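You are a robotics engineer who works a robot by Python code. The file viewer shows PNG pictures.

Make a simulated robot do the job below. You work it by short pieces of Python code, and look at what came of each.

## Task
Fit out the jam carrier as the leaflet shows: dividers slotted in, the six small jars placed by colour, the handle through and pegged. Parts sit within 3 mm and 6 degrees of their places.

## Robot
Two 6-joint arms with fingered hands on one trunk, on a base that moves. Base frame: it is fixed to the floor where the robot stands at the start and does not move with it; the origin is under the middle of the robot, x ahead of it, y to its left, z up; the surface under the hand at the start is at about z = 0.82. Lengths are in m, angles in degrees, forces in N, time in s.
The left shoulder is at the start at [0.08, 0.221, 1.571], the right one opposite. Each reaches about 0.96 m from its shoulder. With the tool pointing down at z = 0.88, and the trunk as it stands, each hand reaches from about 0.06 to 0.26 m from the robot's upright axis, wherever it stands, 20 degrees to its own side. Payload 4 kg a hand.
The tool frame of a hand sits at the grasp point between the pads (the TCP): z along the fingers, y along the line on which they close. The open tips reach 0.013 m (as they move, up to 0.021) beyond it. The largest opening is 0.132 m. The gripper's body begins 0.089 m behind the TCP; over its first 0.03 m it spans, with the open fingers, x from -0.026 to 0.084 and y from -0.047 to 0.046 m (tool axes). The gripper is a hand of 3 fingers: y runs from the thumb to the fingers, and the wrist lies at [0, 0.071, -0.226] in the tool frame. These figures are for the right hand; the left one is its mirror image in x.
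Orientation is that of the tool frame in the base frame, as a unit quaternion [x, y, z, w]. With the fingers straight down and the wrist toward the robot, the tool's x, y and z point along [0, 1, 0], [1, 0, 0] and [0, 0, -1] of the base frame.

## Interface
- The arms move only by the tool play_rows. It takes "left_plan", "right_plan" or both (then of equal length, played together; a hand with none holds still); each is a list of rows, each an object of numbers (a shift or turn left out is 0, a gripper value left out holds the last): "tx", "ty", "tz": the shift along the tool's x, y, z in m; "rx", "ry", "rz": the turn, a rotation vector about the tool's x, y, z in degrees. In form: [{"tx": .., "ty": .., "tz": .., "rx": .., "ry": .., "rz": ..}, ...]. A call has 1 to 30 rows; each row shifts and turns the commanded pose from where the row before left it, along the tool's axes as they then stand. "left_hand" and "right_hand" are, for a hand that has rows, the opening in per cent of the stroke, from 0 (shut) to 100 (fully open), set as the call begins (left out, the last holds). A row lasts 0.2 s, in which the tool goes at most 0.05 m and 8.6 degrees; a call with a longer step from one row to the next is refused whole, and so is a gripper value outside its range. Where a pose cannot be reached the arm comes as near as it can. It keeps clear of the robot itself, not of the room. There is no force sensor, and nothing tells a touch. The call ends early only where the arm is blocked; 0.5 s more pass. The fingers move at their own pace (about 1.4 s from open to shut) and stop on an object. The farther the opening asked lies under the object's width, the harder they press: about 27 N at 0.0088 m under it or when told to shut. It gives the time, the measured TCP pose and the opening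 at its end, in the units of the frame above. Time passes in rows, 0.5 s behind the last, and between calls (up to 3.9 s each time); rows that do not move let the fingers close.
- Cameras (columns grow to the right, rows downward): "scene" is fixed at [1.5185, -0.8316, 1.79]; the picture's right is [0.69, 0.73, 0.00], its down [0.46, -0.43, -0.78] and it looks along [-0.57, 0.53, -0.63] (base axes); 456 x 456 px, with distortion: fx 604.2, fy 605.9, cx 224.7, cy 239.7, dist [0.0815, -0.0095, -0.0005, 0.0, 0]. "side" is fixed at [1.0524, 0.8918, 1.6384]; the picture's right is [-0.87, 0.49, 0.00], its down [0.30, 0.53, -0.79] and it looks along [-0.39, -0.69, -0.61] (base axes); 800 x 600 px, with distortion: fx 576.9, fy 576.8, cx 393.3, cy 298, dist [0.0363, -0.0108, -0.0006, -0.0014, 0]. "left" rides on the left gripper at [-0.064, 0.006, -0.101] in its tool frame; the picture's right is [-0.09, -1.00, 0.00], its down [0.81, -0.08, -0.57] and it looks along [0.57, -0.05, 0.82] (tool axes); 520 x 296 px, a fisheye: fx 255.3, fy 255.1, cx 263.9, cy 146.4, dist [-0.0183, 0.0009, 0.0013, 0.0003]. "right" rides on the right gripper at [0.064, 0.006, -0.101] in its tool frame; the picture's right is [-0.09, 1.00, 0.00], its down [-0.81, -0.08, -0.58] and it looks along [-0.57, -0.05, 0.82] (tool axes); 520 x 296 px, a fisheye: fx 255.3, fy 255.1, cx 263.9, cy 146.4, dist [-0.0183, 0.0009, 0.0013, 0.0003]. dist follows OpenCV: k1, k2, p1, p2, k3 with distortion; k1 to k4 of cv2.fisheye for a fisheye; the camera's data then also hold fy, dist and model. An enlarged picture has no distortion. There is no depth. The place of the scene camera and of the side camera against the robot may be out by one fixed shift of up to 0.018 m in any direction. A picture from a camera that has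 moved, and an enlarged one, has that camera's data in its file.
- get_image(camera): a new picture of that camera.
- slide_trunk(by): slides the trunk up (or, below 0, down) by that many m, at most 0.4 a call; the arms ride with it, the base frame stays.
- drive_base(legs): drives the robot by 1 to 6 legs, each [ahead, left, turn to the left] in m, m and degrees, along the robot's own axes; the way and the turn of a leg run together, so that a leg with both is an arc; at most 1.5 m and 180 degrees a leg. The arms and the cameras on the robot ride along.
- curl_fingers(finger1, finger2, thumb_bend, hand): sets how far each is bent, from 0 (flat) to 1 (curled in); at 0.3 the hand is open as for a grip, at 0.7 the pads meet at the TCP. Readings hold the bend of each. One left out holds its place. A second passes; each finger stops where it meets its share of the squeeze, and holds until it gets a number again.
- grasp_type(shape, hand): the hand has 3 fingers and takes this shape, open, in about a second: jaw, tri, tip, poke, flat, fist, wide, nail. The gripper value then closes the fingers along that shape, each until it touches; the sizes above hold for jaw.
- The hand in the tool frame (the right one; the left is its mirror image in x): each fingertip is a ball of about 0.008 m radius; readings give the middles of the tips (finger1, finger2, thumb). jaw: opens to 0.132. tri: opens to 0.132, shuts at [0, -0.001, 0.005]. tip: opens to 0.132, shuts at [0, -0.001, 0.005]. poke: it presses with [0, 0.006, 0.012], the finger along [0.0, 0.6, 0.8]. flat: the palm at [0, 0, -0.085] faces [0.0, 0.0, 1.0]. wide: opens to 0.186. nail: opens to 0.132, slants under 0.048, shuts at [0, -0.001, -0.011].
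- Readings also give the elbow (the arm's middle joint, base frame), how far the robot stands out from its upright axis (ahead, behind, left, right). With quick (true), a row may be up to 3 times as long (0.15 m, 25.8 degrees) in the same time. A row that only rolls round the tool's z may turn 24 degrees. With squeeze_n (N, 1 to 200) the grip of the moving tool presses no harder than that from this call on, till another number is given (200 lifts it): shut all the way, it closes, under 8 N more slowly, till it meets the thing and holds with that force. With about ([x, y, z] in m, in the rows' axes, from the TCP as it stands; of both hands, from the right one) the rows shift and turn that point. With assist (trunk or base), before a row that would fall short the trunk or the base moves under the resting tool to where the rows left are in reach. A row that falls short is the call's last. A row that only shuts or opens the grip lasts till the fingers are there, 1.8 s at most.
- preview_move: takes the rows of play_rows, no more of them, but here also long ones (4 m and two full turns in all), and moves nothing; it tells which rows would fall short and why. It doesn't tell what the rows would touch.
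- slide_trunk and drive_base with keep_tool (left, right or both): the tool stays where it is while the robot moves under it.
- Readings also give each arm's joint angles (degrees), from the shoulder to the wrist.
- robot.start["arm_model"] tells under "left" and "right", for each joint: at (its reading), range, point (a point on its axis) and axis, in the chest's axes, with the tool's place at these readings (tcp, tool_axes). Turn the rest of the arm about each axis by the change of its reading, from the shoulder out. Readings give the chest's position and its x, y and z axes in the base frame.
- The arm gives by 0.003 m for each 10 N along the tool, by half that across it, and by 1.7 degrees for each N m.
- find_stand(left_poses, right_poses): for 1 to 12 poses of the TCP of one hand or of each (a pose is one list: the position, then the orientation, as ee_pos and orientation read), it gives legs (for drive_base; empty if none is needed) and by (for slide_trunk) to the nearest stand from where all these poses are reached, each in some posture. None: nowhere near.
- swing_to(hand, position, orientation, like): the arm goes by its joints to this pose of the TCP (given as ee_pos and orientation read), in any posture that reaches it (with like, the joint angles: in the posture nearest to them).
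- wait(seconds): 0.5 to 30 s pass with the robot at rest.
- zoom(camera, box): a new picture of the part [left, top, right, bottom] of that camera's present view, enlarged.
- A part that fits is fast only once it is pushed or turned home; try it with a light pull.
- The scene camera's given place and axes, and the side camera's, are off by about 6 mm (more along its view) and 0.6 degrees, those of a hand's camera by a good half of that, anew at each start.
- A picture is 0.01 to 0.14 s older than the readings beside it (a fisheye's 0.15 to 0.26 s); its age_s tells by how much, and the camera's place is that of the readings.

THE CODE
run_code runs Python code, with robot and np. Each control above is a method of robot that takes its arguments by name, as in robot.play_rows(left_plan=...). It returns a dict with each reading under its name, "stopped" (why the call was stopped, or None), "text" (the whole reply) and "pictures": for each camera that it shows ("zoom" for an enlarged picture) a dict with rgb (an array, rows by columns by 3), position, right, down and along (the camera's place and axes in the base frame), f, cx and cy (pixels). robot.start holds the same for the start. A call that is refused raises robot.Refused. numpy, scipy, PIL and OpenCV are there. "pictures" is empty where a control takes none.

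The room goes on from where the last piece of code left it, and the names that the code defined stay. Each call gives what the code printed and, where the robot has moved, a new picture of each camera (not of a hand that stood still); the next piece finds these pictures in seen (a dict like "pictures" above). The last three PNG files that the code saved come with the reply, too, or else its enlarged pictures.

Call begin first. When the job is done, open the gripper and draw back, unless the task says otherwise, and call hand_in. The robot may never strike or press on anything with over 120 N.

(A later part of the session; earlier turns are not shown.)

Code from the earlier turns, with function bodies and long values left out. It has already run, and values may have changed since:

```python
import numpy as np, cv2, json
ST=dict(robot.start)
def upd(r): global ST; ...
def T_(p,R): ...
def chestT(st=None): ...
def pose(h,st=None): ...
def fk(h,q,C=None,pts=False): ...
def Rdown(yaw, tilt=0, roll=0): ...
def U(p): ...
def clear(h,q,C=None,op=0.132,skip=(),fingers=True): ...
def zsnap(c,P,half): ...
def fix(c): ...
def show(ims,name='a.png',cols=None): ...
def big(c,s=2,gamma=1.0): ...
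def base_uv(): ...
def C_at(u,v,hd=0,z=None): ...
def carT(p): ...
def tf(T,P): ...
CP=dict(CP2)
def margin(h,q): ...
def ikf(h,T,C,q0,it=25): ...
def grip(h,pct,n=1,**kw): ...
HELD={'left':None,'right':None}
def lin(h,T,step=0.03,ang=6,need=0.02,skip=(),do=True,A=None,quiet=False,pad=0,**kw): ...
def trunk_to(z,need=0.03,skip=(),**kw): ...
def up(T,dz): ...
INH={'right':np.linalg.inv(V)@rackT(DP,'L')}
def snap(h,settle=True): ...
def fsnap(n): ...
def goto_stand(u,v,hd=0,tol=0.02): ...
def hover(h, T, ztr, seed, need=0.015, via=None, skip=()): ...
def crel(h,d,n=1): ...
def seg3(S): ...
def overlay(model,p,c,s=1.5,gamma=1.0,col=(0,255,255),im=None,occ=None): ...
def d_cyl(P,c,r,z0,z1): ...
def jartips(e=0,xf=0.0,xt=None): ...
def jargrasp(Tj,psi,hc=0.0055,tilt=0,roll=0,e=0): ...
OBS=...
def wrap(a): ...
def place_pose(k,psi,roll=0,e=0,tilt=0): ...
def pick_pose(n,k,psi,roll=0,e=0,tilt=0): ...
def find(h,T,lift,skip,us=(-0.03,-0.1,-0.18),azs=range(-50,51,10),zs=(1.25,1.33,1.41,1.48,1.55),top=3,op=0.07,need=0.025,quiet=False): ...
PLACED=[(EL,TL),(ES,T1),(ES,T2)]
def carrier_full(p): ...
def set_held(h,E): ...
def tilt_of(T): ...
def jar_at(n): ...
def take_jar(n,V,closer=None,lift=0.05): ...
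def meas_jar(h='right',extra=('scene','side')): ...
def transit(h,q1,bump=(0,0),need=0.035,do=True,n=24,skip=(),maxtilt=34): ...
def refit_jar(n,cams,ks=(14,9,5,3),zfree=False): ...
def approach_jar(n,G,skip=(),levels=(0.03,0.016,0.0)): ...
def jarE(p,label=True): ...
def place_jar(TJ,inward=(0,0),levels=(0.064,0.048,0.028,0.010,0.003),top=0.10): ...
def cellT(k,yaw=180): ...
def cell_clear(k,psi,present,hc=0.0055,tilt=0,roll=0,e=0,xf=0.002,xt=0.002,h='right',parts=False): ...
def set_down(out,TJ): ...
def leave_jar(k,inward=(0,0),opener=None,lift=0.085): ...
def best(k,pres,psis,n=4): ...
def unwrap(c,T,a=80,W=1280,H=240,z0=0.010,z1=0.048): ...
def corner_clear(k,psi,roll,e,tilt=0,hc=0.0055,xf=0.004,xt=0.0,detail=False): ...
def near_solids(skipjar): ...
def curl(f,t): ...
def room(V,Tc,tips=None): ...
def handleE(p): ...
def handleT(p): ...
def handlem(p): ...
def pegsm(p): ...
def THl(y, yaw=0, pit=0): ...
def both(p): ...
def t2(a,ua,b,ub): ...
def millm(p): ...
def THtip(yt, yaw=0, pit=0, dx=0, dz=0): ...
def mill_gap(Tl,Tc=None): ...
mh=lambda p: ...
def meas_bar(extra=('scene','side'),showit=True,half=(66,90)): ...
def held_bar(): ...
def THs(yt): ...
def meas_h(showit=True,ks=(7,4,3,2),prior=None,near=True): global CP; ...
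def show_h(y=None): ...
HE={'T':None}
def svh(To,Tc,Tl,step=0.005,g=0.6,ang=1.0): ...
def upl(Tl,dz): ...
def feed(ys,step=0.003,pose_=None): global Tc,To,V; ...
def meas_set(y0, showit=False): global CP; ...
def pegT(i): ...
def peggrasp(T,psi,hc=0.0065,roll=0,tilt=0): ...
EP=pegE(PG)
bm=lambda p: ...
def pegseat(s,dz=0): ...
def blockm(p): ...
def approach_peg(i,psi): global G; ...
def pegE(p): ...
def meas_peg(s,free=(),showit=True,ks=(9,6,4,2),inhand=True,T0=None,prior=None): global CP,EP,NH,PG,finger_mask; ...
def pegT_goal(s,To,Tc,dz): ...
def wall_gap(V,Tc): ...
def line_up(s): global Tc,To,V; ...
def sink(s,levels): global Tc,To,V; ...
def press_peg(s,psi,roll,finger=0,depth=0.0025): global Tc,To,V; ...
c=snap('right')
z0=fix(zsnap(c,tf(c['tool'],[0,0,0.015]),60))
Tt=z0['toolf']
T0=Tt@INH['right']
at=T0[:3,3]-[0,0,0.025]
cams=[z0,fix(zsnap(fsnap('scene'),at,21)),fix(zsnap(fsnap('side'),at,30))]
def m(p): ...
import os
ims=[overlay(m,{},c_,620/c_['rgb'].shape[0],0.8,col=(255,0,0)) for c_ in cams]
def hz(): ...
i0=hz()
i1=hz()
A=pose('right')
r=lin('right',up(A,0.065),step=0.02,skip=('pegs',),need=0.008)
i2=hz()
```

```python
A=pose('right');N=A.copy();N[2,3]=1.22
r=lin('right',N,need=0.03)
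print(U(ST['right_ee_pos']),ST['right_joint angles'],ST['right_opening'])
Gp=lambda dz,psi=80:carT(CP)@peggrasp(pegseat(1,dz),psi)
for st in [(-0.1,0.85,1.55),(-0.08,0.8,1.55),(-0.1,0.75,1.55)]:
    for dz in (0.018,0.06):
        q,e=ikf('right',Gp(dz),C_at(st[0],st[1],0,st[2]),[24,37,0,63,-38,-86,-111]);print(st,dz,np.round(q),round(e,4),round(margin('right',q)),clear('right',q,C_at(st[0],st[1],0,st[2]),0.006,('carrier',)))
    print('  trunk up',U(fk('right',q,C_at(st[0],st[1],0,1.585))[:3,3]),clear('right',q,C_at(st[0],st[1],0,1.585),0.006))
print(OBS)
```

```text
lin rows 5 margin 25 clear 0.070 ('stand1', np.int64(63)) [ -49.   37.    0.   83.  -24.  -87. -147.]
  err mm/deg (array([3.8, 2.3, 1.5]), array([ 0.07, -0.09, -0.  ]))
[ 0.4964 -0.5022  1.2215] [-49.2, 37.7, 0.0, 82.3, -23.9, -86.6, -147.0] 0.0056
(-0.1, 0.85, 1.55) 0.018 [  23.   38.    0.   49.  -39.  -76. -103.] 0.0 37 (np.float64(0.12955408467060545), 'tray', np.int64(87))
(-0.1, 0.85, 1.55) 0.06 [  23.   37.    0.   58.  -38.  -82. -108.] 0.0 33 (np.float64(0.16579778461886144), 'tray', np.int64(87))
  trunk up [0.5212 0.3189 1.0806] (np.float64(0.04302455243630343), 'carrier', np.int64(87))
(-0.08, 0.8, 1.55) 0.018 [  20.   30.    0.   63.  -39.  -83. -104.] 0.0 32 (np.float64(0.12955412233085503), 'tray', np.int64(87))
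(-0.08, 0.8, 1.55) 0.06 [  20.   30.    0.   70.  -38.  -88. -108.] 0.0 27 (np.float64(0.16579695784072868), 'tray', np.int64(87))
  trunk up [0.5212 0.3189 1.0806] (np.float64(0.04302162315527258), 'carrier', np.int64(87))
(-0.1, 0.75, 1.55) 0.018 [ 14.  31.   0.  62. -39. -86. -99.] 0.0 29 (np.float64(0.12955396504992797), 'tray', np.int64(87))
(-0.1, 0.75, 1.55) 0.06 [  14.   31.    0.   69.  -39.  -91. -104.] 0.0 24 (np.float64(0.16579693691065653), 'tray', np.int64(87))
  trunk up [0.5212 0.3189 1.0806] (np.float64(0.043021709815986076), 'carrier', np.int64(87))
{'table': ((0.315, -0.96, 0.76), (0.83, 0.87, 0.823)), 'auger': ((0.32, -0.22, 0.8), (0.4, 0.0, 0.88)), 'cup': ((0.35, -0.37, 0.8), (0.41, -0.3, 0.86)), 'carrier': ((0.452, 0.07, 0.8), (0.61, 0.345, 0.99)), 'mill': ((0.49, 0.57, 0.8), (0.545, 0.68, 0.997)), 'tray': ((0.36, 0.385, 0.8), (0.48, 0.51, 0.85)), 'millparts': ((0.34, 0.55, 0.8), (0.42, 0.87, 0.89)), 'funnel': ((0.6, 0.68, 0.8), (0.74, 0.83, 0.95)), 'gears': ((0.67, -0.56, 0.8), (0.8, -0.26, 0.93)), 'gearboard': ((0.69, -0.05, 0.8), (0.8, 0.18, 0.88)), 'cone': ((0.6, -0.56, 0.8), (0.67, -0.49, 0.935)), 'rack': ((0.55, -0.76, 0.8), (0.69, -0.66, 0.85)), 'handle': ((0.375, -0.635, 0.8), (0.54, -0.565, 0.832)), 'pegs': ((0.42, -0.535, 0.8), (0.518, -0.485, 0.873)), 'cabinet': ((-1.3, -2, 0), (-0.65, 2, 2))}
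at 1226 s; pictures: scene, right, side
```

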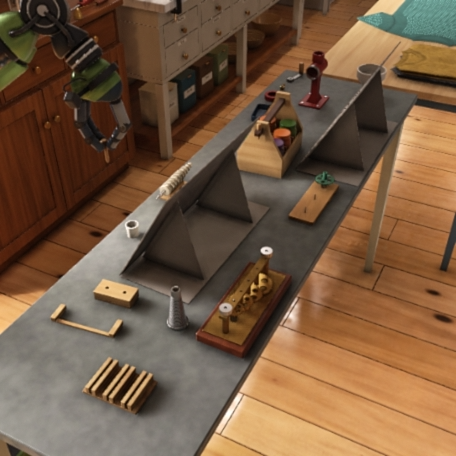

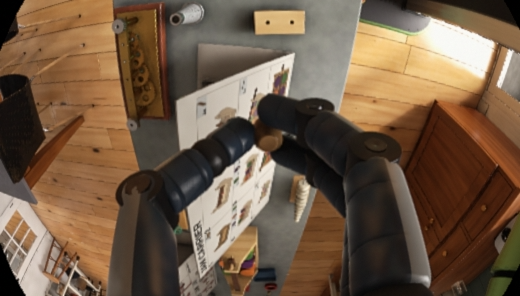

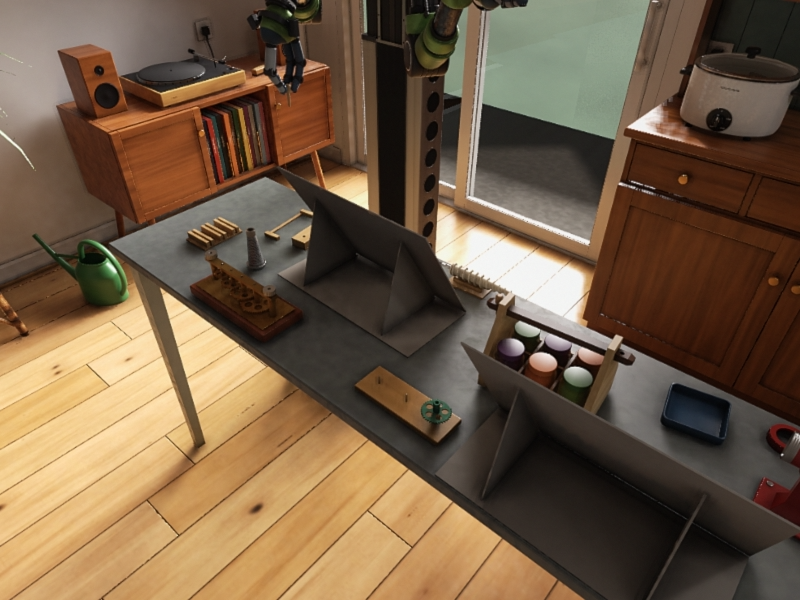

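```python
qh,e=ikf('right',up(Gp(0.06),0.15),C_at(-0.1,0.85,0,1.585),[24,37,0,63,-38,-86,-111]);print(np.round(qh),e,margin('right',qh),U(fk('right',qh,C_at(-0.1,0.85,0,1.585))[:3,3]))
ok=goto_stand(-0.09,0.35,tol=0.04);print(ok,base_uv(),ST['right_opening'])
print(transit('right',qh,do=False))
```

```text
[  23.   40.    0.   72.  -38.  -96. -119.] 5.469447003210675e-07 19.297139091936728 [0.5212 0.3189 1.1956]
drive clear (np.float64(0.13291838678453463), 'stand1', np.int64(87), 'right', np.float64(0.02564102564102564))
base [-0.0936  0.366  -0.2   ]
True [-0.0936  0.366  -0.2   ] 0.0056
transit rows 24 clear 0.058 stand1 max tilt 1
True
at 1234 s; pictures: scene, right, left, side
```

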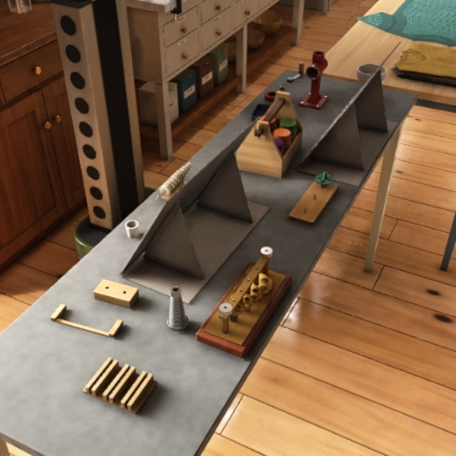

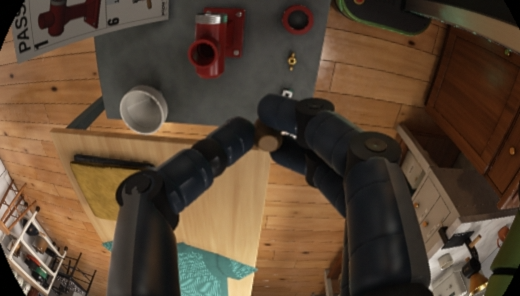

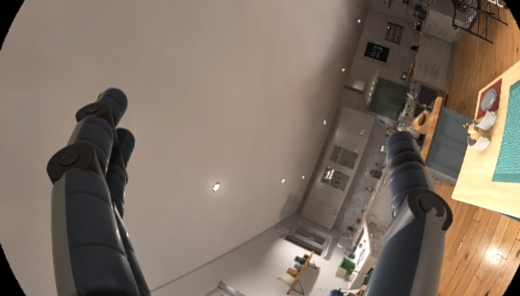

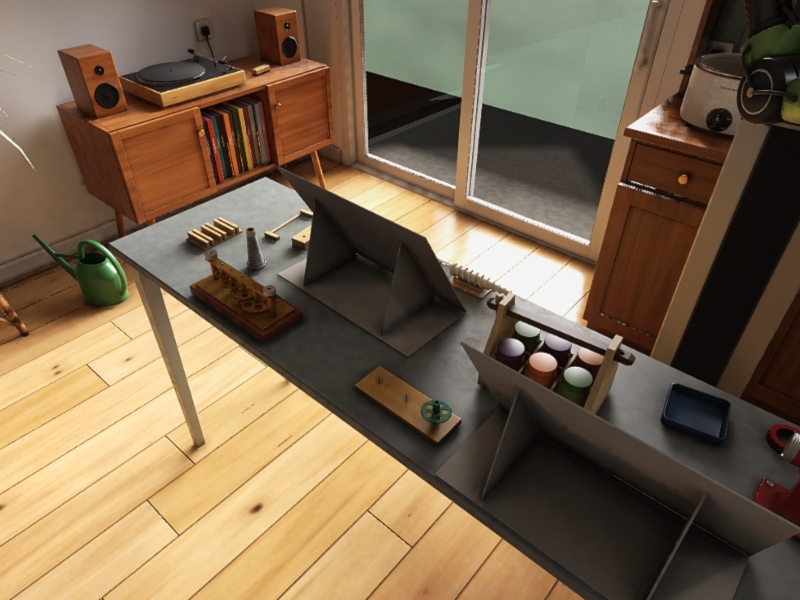

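```python
r=transit('right',qh)
if r:
    ok=goto_stand(-0.09,0.82);print(ok,base_uv(),ST['right_opening'])
    if ok:
        ok=hover('right',Gp(0.06),1.55,[22,34,0,63,-38,-85,-108],need=0.0,skip=('carrier',))
        print(ok,U(ST['right_ee_pos']),ST['right_joint angles'],ST['right_opening'])
        if ok:
            HE['T']=None;V,To,Tc=meas_peg(1,ks=(12,9,6,4,2))
```

```text
transit rows 24 clear 0.058 stand1 max tilt 1
  at [23.4, 40.2, 0.0, 72.2, -37.9, -95.9, -118.8]
drive clear (np.float64(0.07463663403068736), 'stand1', np.int64(87), 'right', np.float64(0.28205128205128205))
base [-0.0901  0.8256 -0.2   ]
True [-0.0901  0.8256 -0.2   ] 0.0049
hover q [  22.   33.    0.   65.  -38.  -86. -109.] 0.0
trunk 1.5501 clear 0.163
True [0.5238 0.3186 1.0419] [21.6, 32.7, 0.0, 65.8, -37.9, -85.9, -108.8] 0.0049
tip vs hole [ 3.8 -1.  25.3] head vs seat [ 4.7  1.  56.3] lean [1.1 2.4] slip [-2.3  0.7  0.1] handle y -0.3 [861, 666, 1143] 0.3
at 1246 s; pictures: scene, right, left, side, a.png
```

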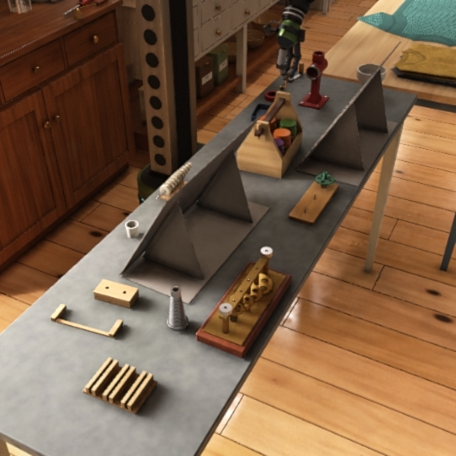

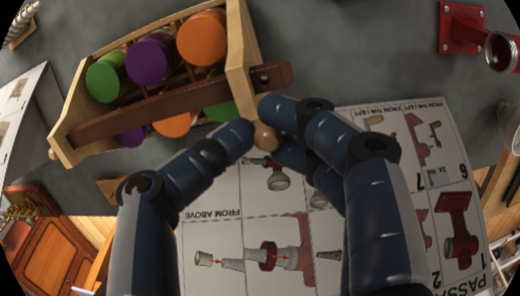

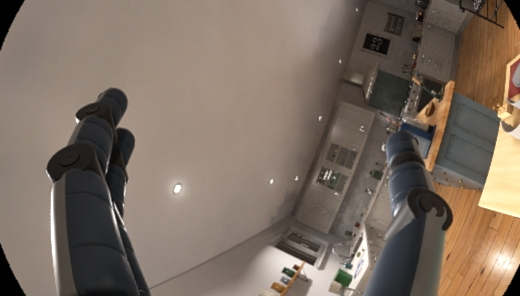

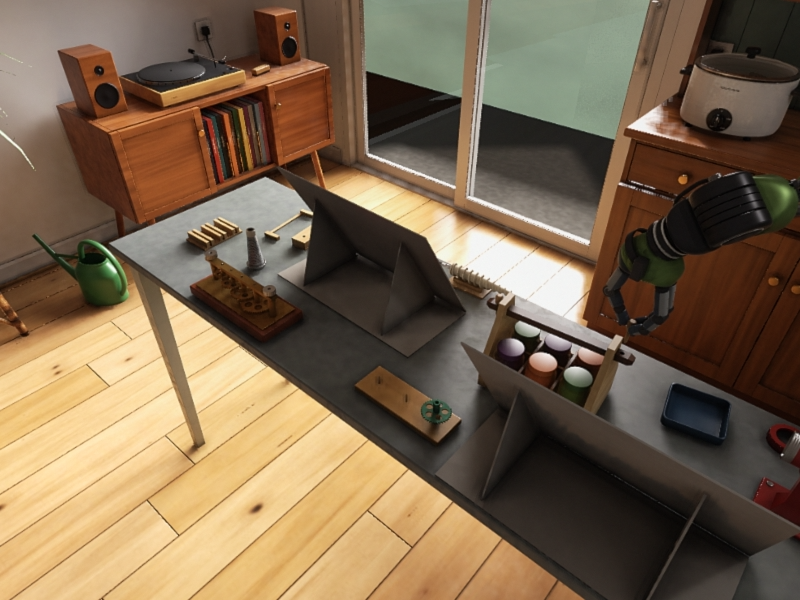

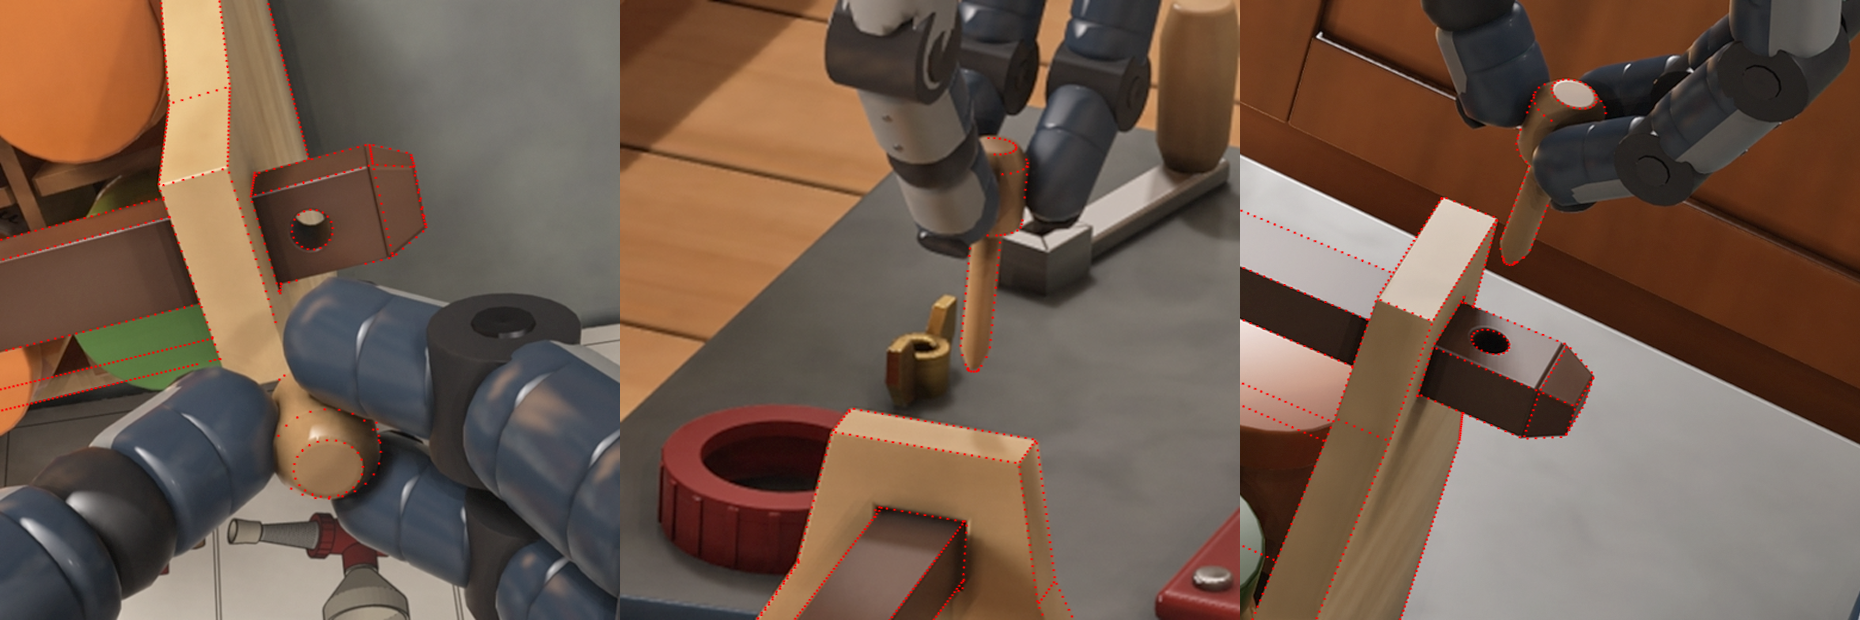

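```python
line_up(1);print(ST['right_fingertips'],ST['right_opening'])
```

```text
tip vs hole [ 0.2 -0.5 19.9] head vs seat [ 0.2 -0.4 51. ] lean [-0.   0.1] slip [ 0.4 -0.1 -0.4] handle y -0.3 [828, 712, 1143] 0.28
tip vs hole [0.2 0.2 9.6] head vs seat [ 0.2  0.2 40.7] lean [0.1 0. ] slip [ 0.   0.1 -0.3] handle y -0.3 [806, 799, 1187] 0.28
tip vs hole [-1.9  0.5  3.8] head vs seat [-1.9  0.5 34.8] lean [0.1 0. ] slip [-0.1 -0.   0.2] handle y -0.3 [766, 785, 1182] 0.29
tip vs hole [-0.4  0.4  4.1] head vs seat [-0.3  0.4 35.2] lean [0.1 0. ] slip [ 0.  -0.  -0.1] handle y -0.3 [750, 784, 1187] 0.28
wall gap at 14, 16, 18 mm [-0.0016, 0.0004, 0.0024]
[[0.0126, 0.0065, 0.0047], [-0.0124, 0.0117, 0.0049], [-0.0006, -0.0106, 0.0027]] 0.0049
at 1251 s; pictures: scene, right, side, a.png
```

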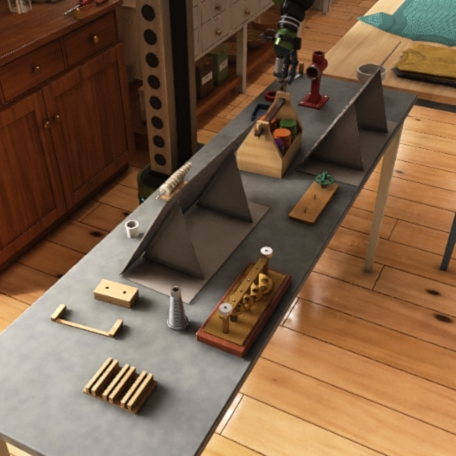

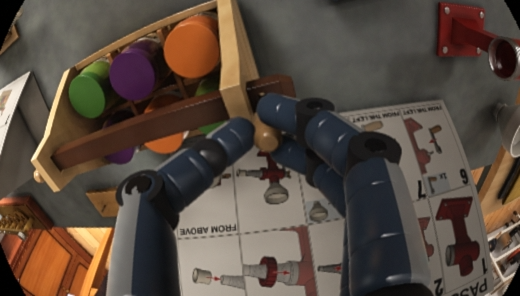

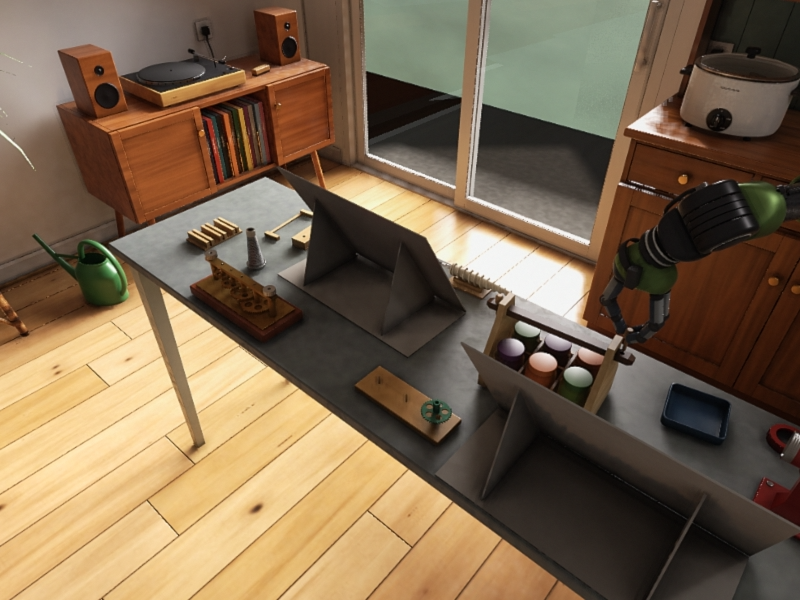

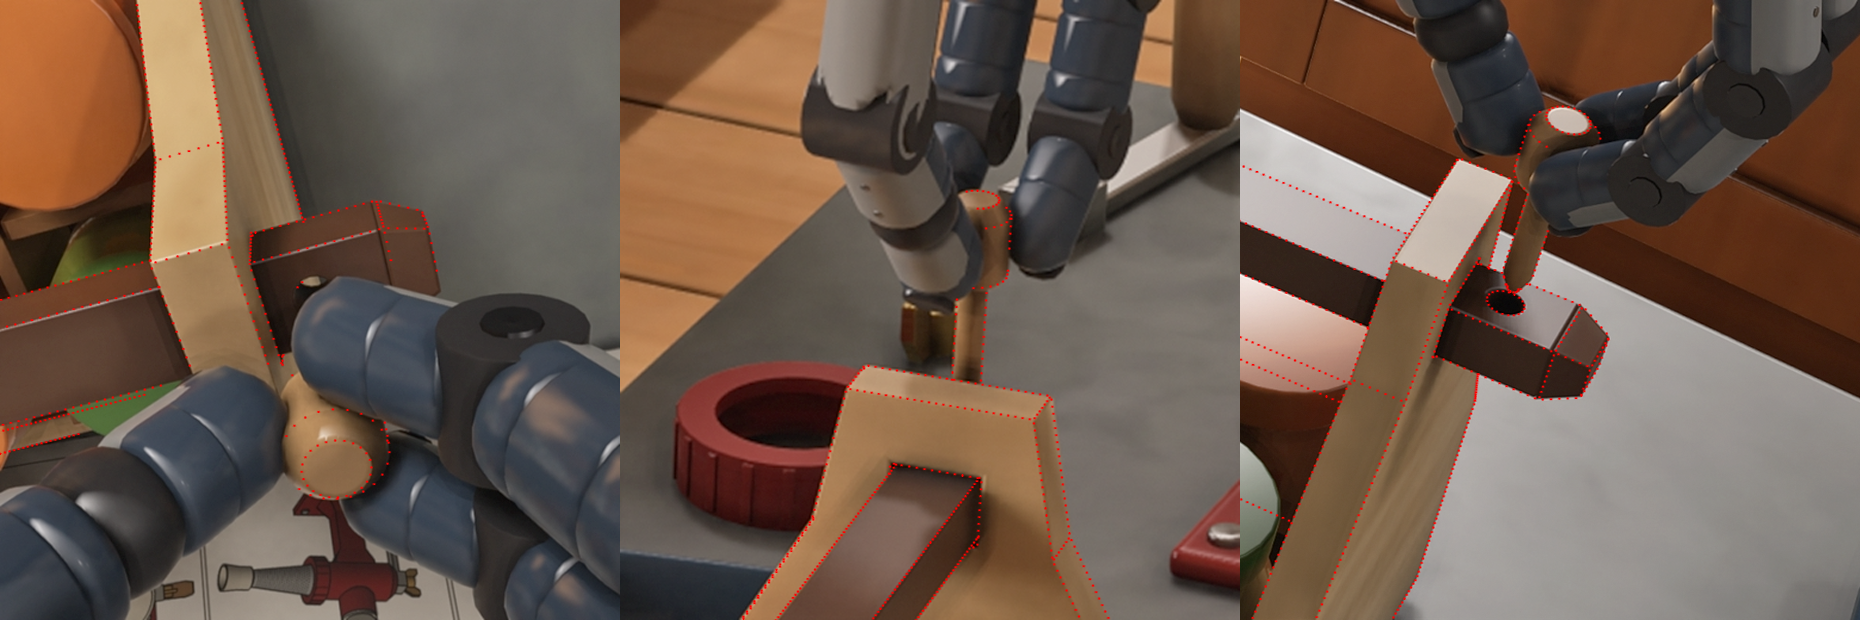

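```python
sink(1,(0.029,0.024,0.0186));print(ST['right_fingertips'],ST['right_opening'])
```

```text
tip vs hole [ 0.7 -0.2 -2.2] head vs seat [ 0.8 -0.2 28.9] lean [0.1 0. ] slip [-0.1  0.1  0.1] handle y -0.3 [748, 800, 1133] 0.26
tip vs hole [ 0.9  0.2 -7.8] head vs seat [ 1.3  0.2 23.3] lean [ 0.6 -0. ] slip [ 0.1 -0.  -0.2] handle y -0.3 [657, 835, 1103] 0.26
tip vs hole [  1.1  -0.2 -12.6] head vs seat [ 0.5  0.1 18.5] lean [-0.7  0.3] slip [ 0.  0. -0.] handle y -0.3 [634, 862, 1063] 0.25
wall gap 0.0029
[[0.0126, 0.0065, 0.0047], [-0.0124, 0.0117, 0.0049], [-0.0006, -0.0106, 0.0027]] 0.0049
at 1257 s; pictures: scene, right, side, a.png
```

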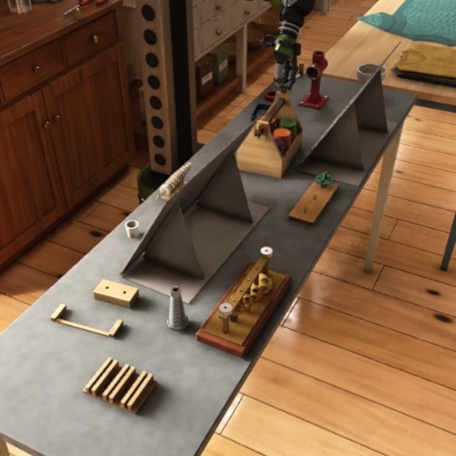

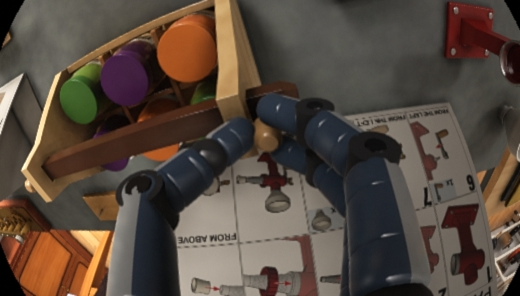

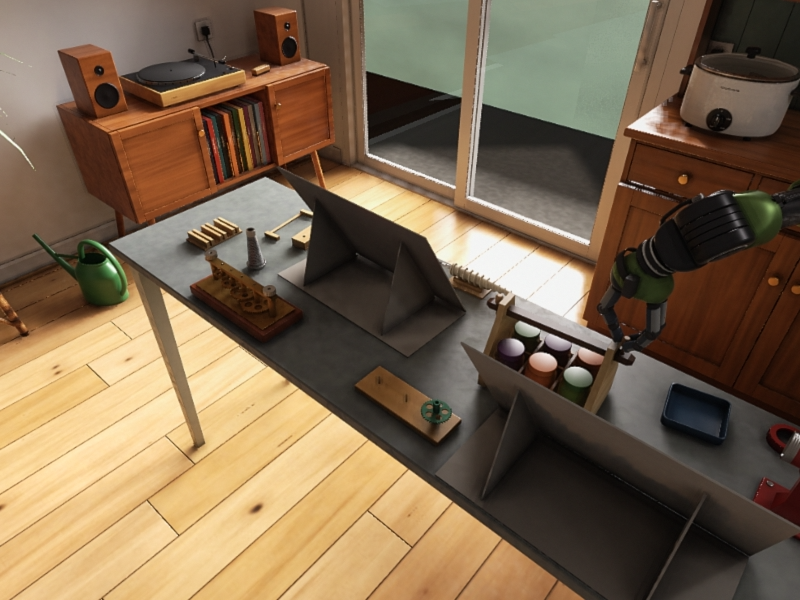

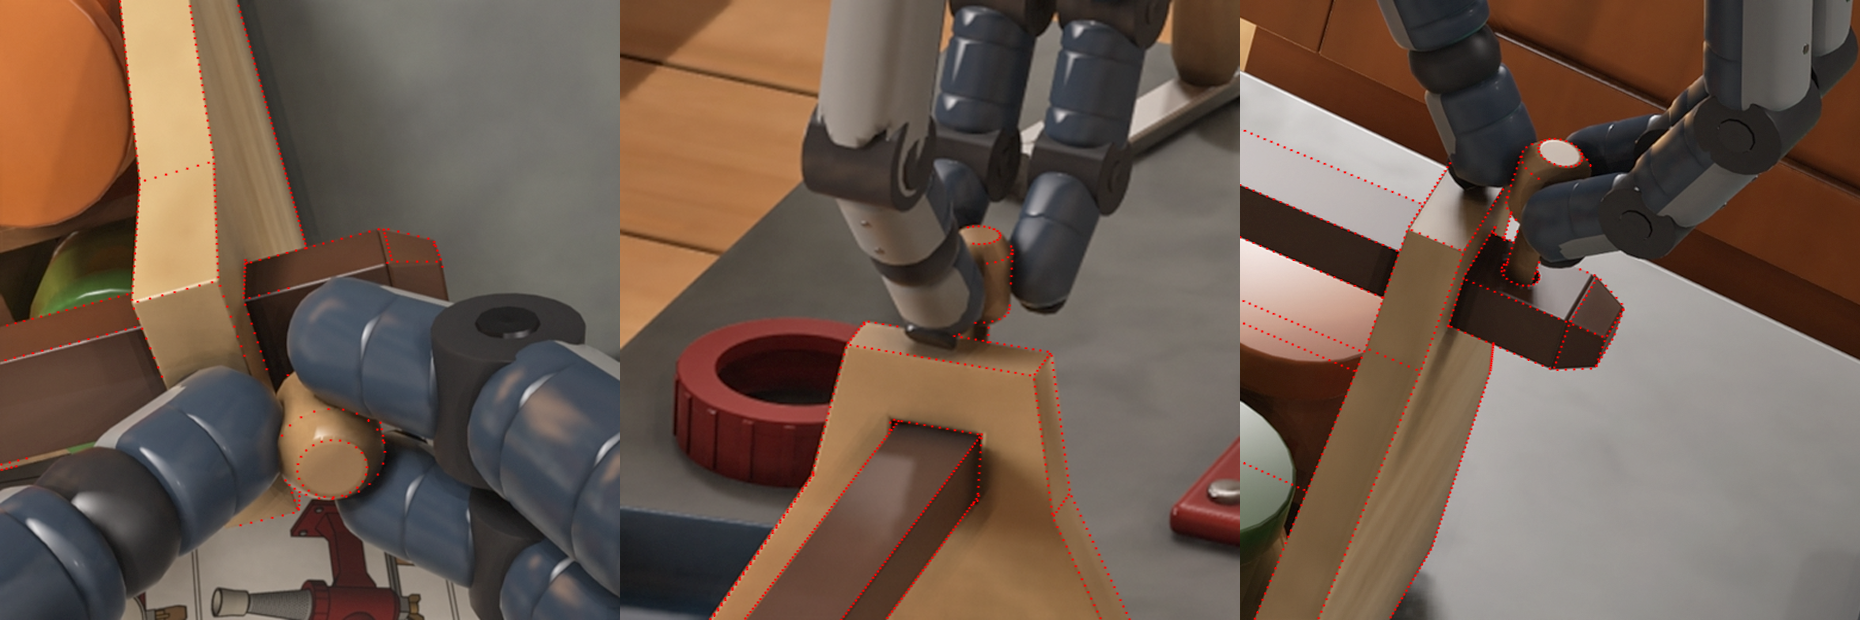

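```python
grip('right',14);upd(robot.wait(seconds=0.7));HELD['right']=None;HE['T']=None
print(ST['right_opening'])
crel('right',(0,0,0.03),n=4)
V,To,Tc=meas_peg(1,inhand=False,T0=carT(CP)@pegseat(1),prior=dict(z=0.005))
```

```text
0.0198
tip vs hole [  1.2  -0.3 -29.7] head vs seat [ 0.8 -0.4  1.4] lean [-0.6 -0.1] slip [0. 0. 0.] handle y -0.3 [939, 1039, 1219] 0.27
at 1261 s; pictures: scene, right, side, a.png
```

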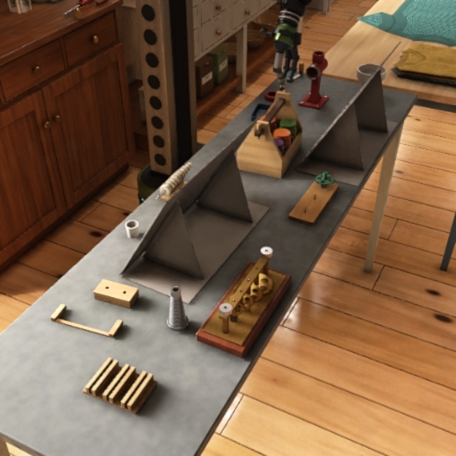

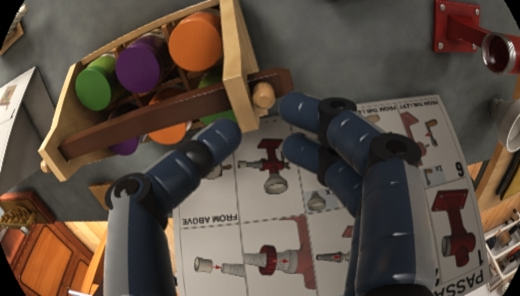

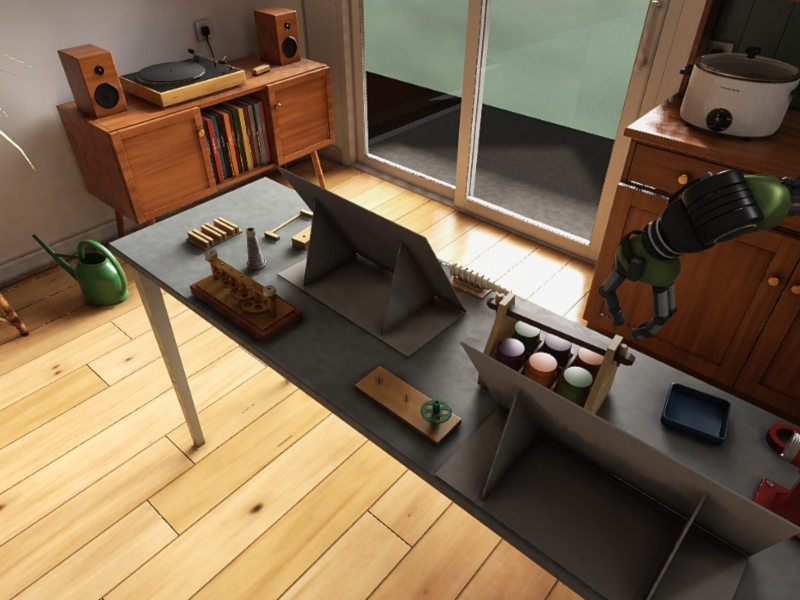

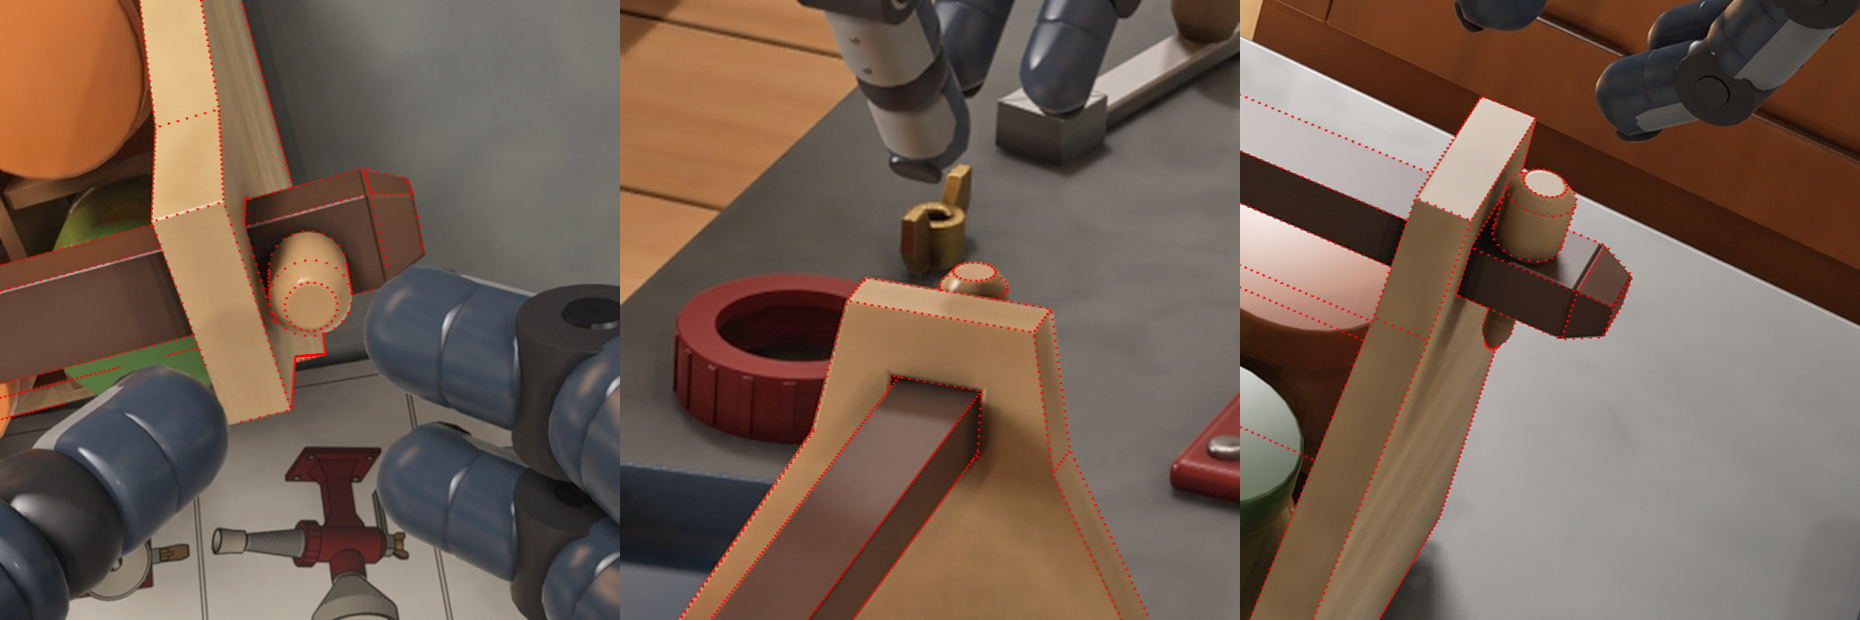

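```python
top=(np.linalg.inv(Tc)@To)[:3,3].copy()
grip('right',0,squeeze_n=10);upd(robot.wait(seconds=0.8));print(ST['right_fingertips'])
res=[]
for f in (0,1):
  tip=np.array(ST['right_fingertips'][f])
  for psi in (20,40,60,80,100,120,140):
    for roll in (-14,-8,8,14):
        R=Rdown(psi,0,roll);Gl=T_(top+[0,0,0.008-0.0025]-R@tip,R)
        others=[tf(Gl,np.array(t)) for i,t in enumerate(ST['right_fingertips']) if i!=f]
        g=wall_gap(Tc@Gl,Tc)
        q,e=ikf('right',Tc@Gl,chestT(),ST['right_joint angles'])
        if e<2e-3 and min(o[2] for o in others)>tf(Gl,tip)[2]: res.append((round(g,4),f,psi,roll,round(margin('right',q)),np.round(q).tolist(),round(float(clear('right',q,None,0.0,('carrier',))[0]),3)))
for x in sorted(res,reverse=True)[:14]: print(x)
```

```text
[[0.0125, 0.0015, 0.0044], [-0.0115, 0.002, 0.0042], [0.0001, -0.0049, 0.002]]
(0.001, 1, 140, 14, 5, [22.0, 27.0, 0.0, 68.0, -22.0, -58.0, -167.0], 0.153)
(0.001, 1, 140, 8, 3, [25.0, 26.0, 0.0, 69.0, -15.0, -57.0, -169.0], 0.153)
(0.001, 0, 140, -8, 0, [29.0, 25.0, 0.0, 71.0, 3.0, -55.0, -172.0], 0.153)
(0.0009, 1, 120, 14, 28, [21.0, 31.0, 0.0, 60.0, -34.0, -66.0, -144.0], 0.153)
(0.0009, 1, 120, 8, 27, [23.0, 29.0, 0.0, 65.0, -29.0, -64.0, -145.0], 0.153)
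(0.0009, 0, 120, -8, 27, [26.0, 25.0, 0.0, 71.0, -15.0, -58.0, -145.0], 0.153)
(0.0009, 0, 120, -14, 26, [28.0, 23.0, 0.0, 74.0, -8.0, -55.0, -146.0], 0.153)
(0.0009, 0, 20, -8, 15, [22.0, 50.0, 0.0, 27.0, -33.0, -100.0, -43.0], 0.149)
(0.0009, 0, 20, -14, 12, [20.0, 43.0, 0.0, 39.0, -37.0, -103.0, -42.0], 0.151)
(0.0007, 1, 100, 14, 37, [20.0, 37.0, 0.0, 49.0, -41.0, -75.0, -123.0], 0.153)
(0.0007, 1, 100, 8, 42, [21.0, 33.0, 0.0, 58.0, -37.0, -73.0, -124.0], 0.153)
(0.0007, 0, 100, -8, 50, [24.0, 27.0, 0.0, 68.0, -29.0, -65.0, -121.0], 0.152)
(0.0007, 0, 100, -14, 52, [25.0, 23.0, 0.0, 73.0, -25.0, -62.0, -120.0], 0.153)
(0.0007, 0, 40, -8, 20, [21.0, 41.0, 0.0, 44.0, -39.0, -95.0, -63.0], 0.148)
at 1263 s; pictures: scene, right, side
```

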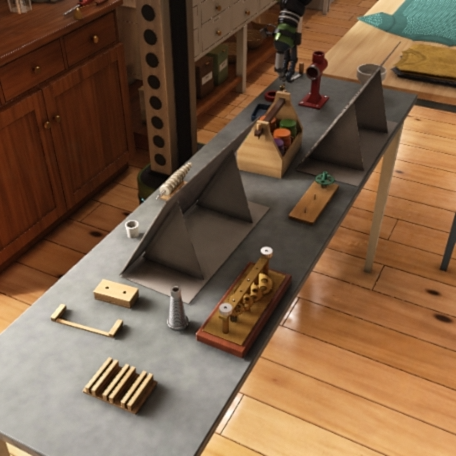

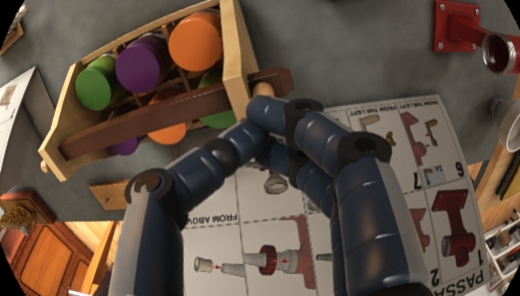

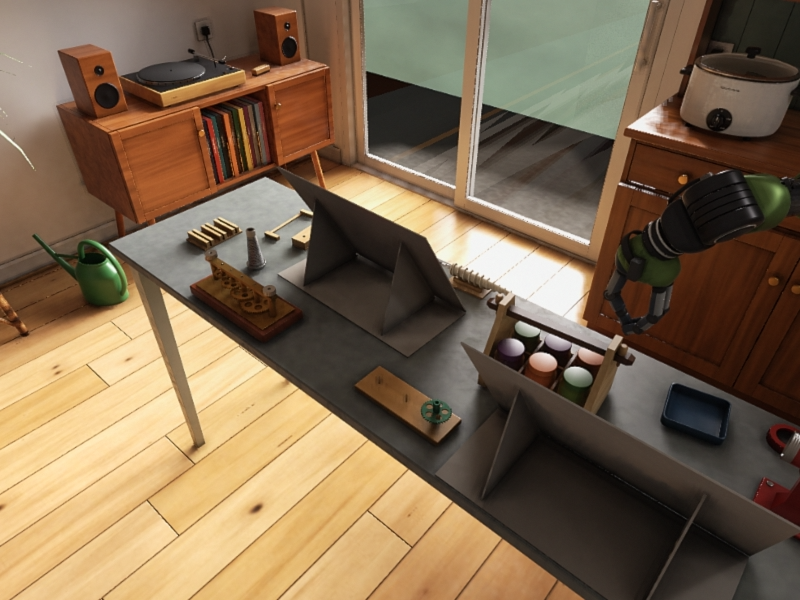

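```python
tip=np.array(ST['right_fingertips'][0]);R=Rdown(120,0,-14);Gl=T_(top+[0,0,0.008+0.035]-R@tip,R)
r=lin('right',Tc@Gl,step=0.01,ang=5,skip=('carrier',),need=0.02)
if r and not r.get('stopped'): press_peg(1,120,-14,finger=0,depth=0.002)
```

```text
lin rows 9 margin 24 clear 0.175 ('stand2', np.int64(49)) [  29.   22.    0.   81.   -8.  -62. -148.]
  err mm/deg (array([-0.7,  0.6, -1. ]), array([0.09, 0.28, 0.04]))
[[0.0125, 0.0015, 0.0044], [-0.0115, 0.002, 0.0042], [0.0001, -0.0049, 0.002]]
gap to wall at full press 0.0009
tip vs hole [  1.2   0.1 -29.7] head vs seat [0.8 0.1 1.4] lean [-0.5 -0.1] slip [0. 0. 0.] handle y -0.8 [512, 1044, 1224] 0.28
tip vs hole [  1.2   0.1 -29.7] head vs seat [0.8 0.  1.4] lean [-0.5 -0.1] slip [0. 0. 0.] handle y -0.8 [605, 1031, 1116] 0.31
   fingertip over head [ 0.2 -1.3 12.7]
tip vs hole [  1.1   0.1 -29.7] head vs seat [0.7 0.1 1.4] lean [-0.5 -0.1] slip [0. 0. 0.] handle y -0.8 [564, 1027, 1070] 0.29
   fingertip over head [-0.9  1.2  4.5]
tip vs hole [  0.5   0.1 -29.6] head vs seat [ 1.2 -0.7  1.5] lean [ 0.9 -1. ] slip [0. 0. 0.] handle y -0.5 [567, 1008, 1022] 0.28
   fingertip over head [ 0.9 -0.6  0.9]
tip vs hole [  1.   -0.6 -29.8] head vs seat [ 0.9 -0.9  1.3] lean [-0.1 -0.3] slip [0. 0. 0.] handle y -0.5 [563, 1007, 1020] 0.28
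   fingertip over head [ 0.6 -0.4  0.5]
tip vs hole [  1.2  -0.4 -29.7] head vs seat [ 0.8 -0.4  1.3] lean [-0.5 -0.1] slip [0. 0. 0.] handle y -0.9 [532, 1033, 1203] 0.29
at 1278 s; pictures: scene, right, side, a.png
```

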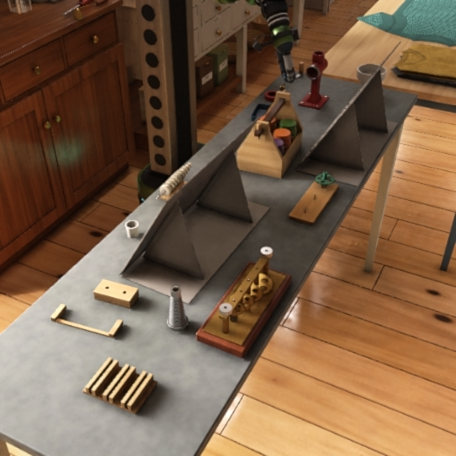

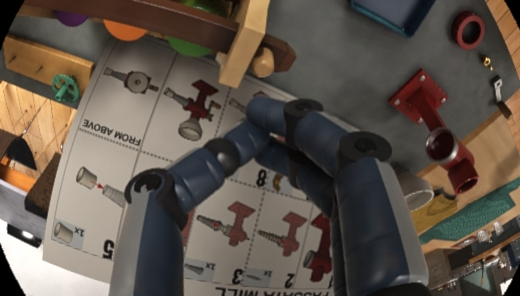

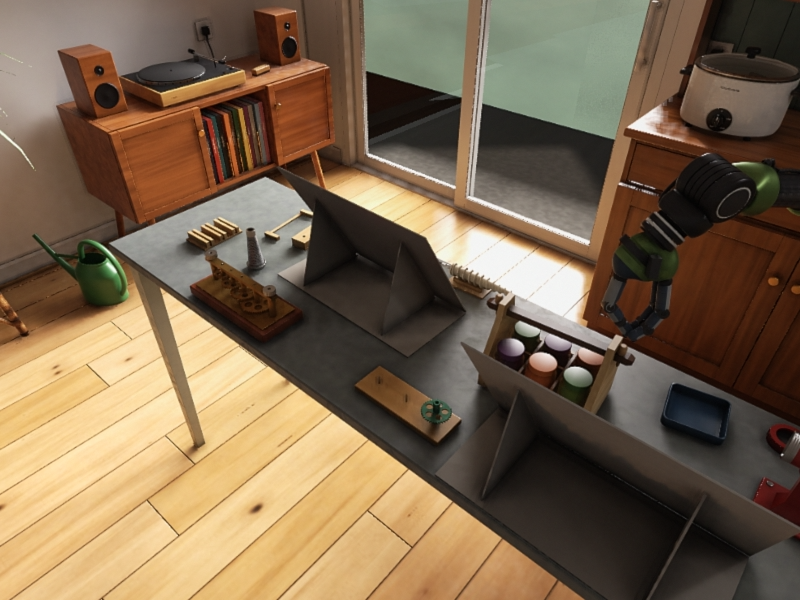

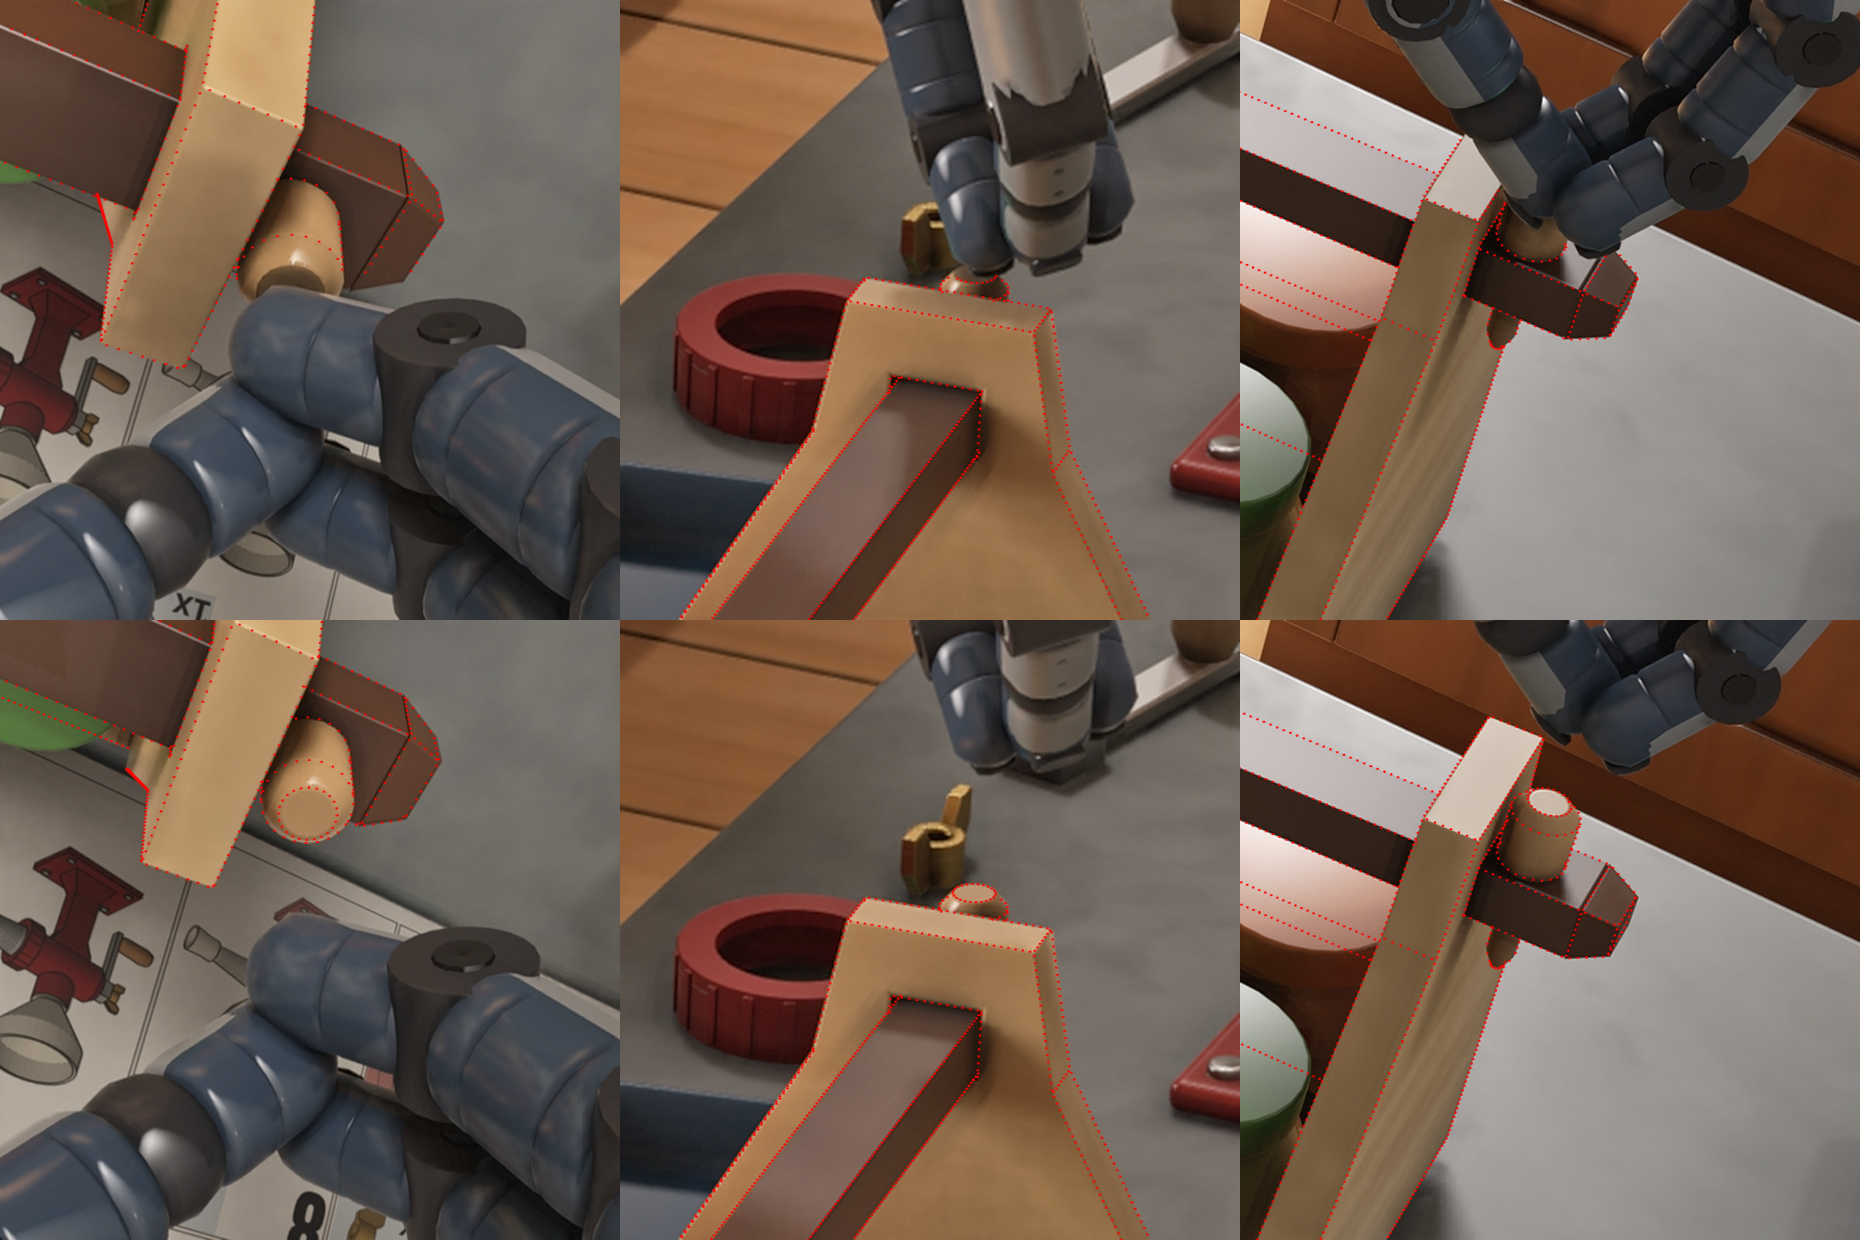

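```python
PLACED.append((EP,pegseat(1,0.0012)))
trunk_to(1.585,need=0,skip=('carrier',))
A=pose('right');N=A.copy();N[2,3]=1.20;N[:3,:3]=(carT(CP)[:3,:3]@Rdown(100,0,0))
r=lin('right',N,skip=('carrier',),need=0.02)
grip('right',100,squeeze_n=200);upd(robot.wait(seconds=0.6))
print(U(ST['right_ee_pos']),ST['right_joint angles'],ST['right_opening'])
print(len(PLACED))
```

```text
trunk 1.5831 clear 0.179
lin rows 5 margin 23 clear 0.201 ('stand2', np.int64(49)) [  22.   35.    0.   84.  -31.  -92. -135.]
  err mm/deg (array([-0.8,  0.8,  2.5]), array([-0.22,  0.12, -0.09]))
[0.5306 0.324  1.2023] [21.8, 34.5, 0.0, 84.6, -31.1, -91.9, -135.7] 0.1316
12
at 1282 s; pictures: scene, right, left, side
```

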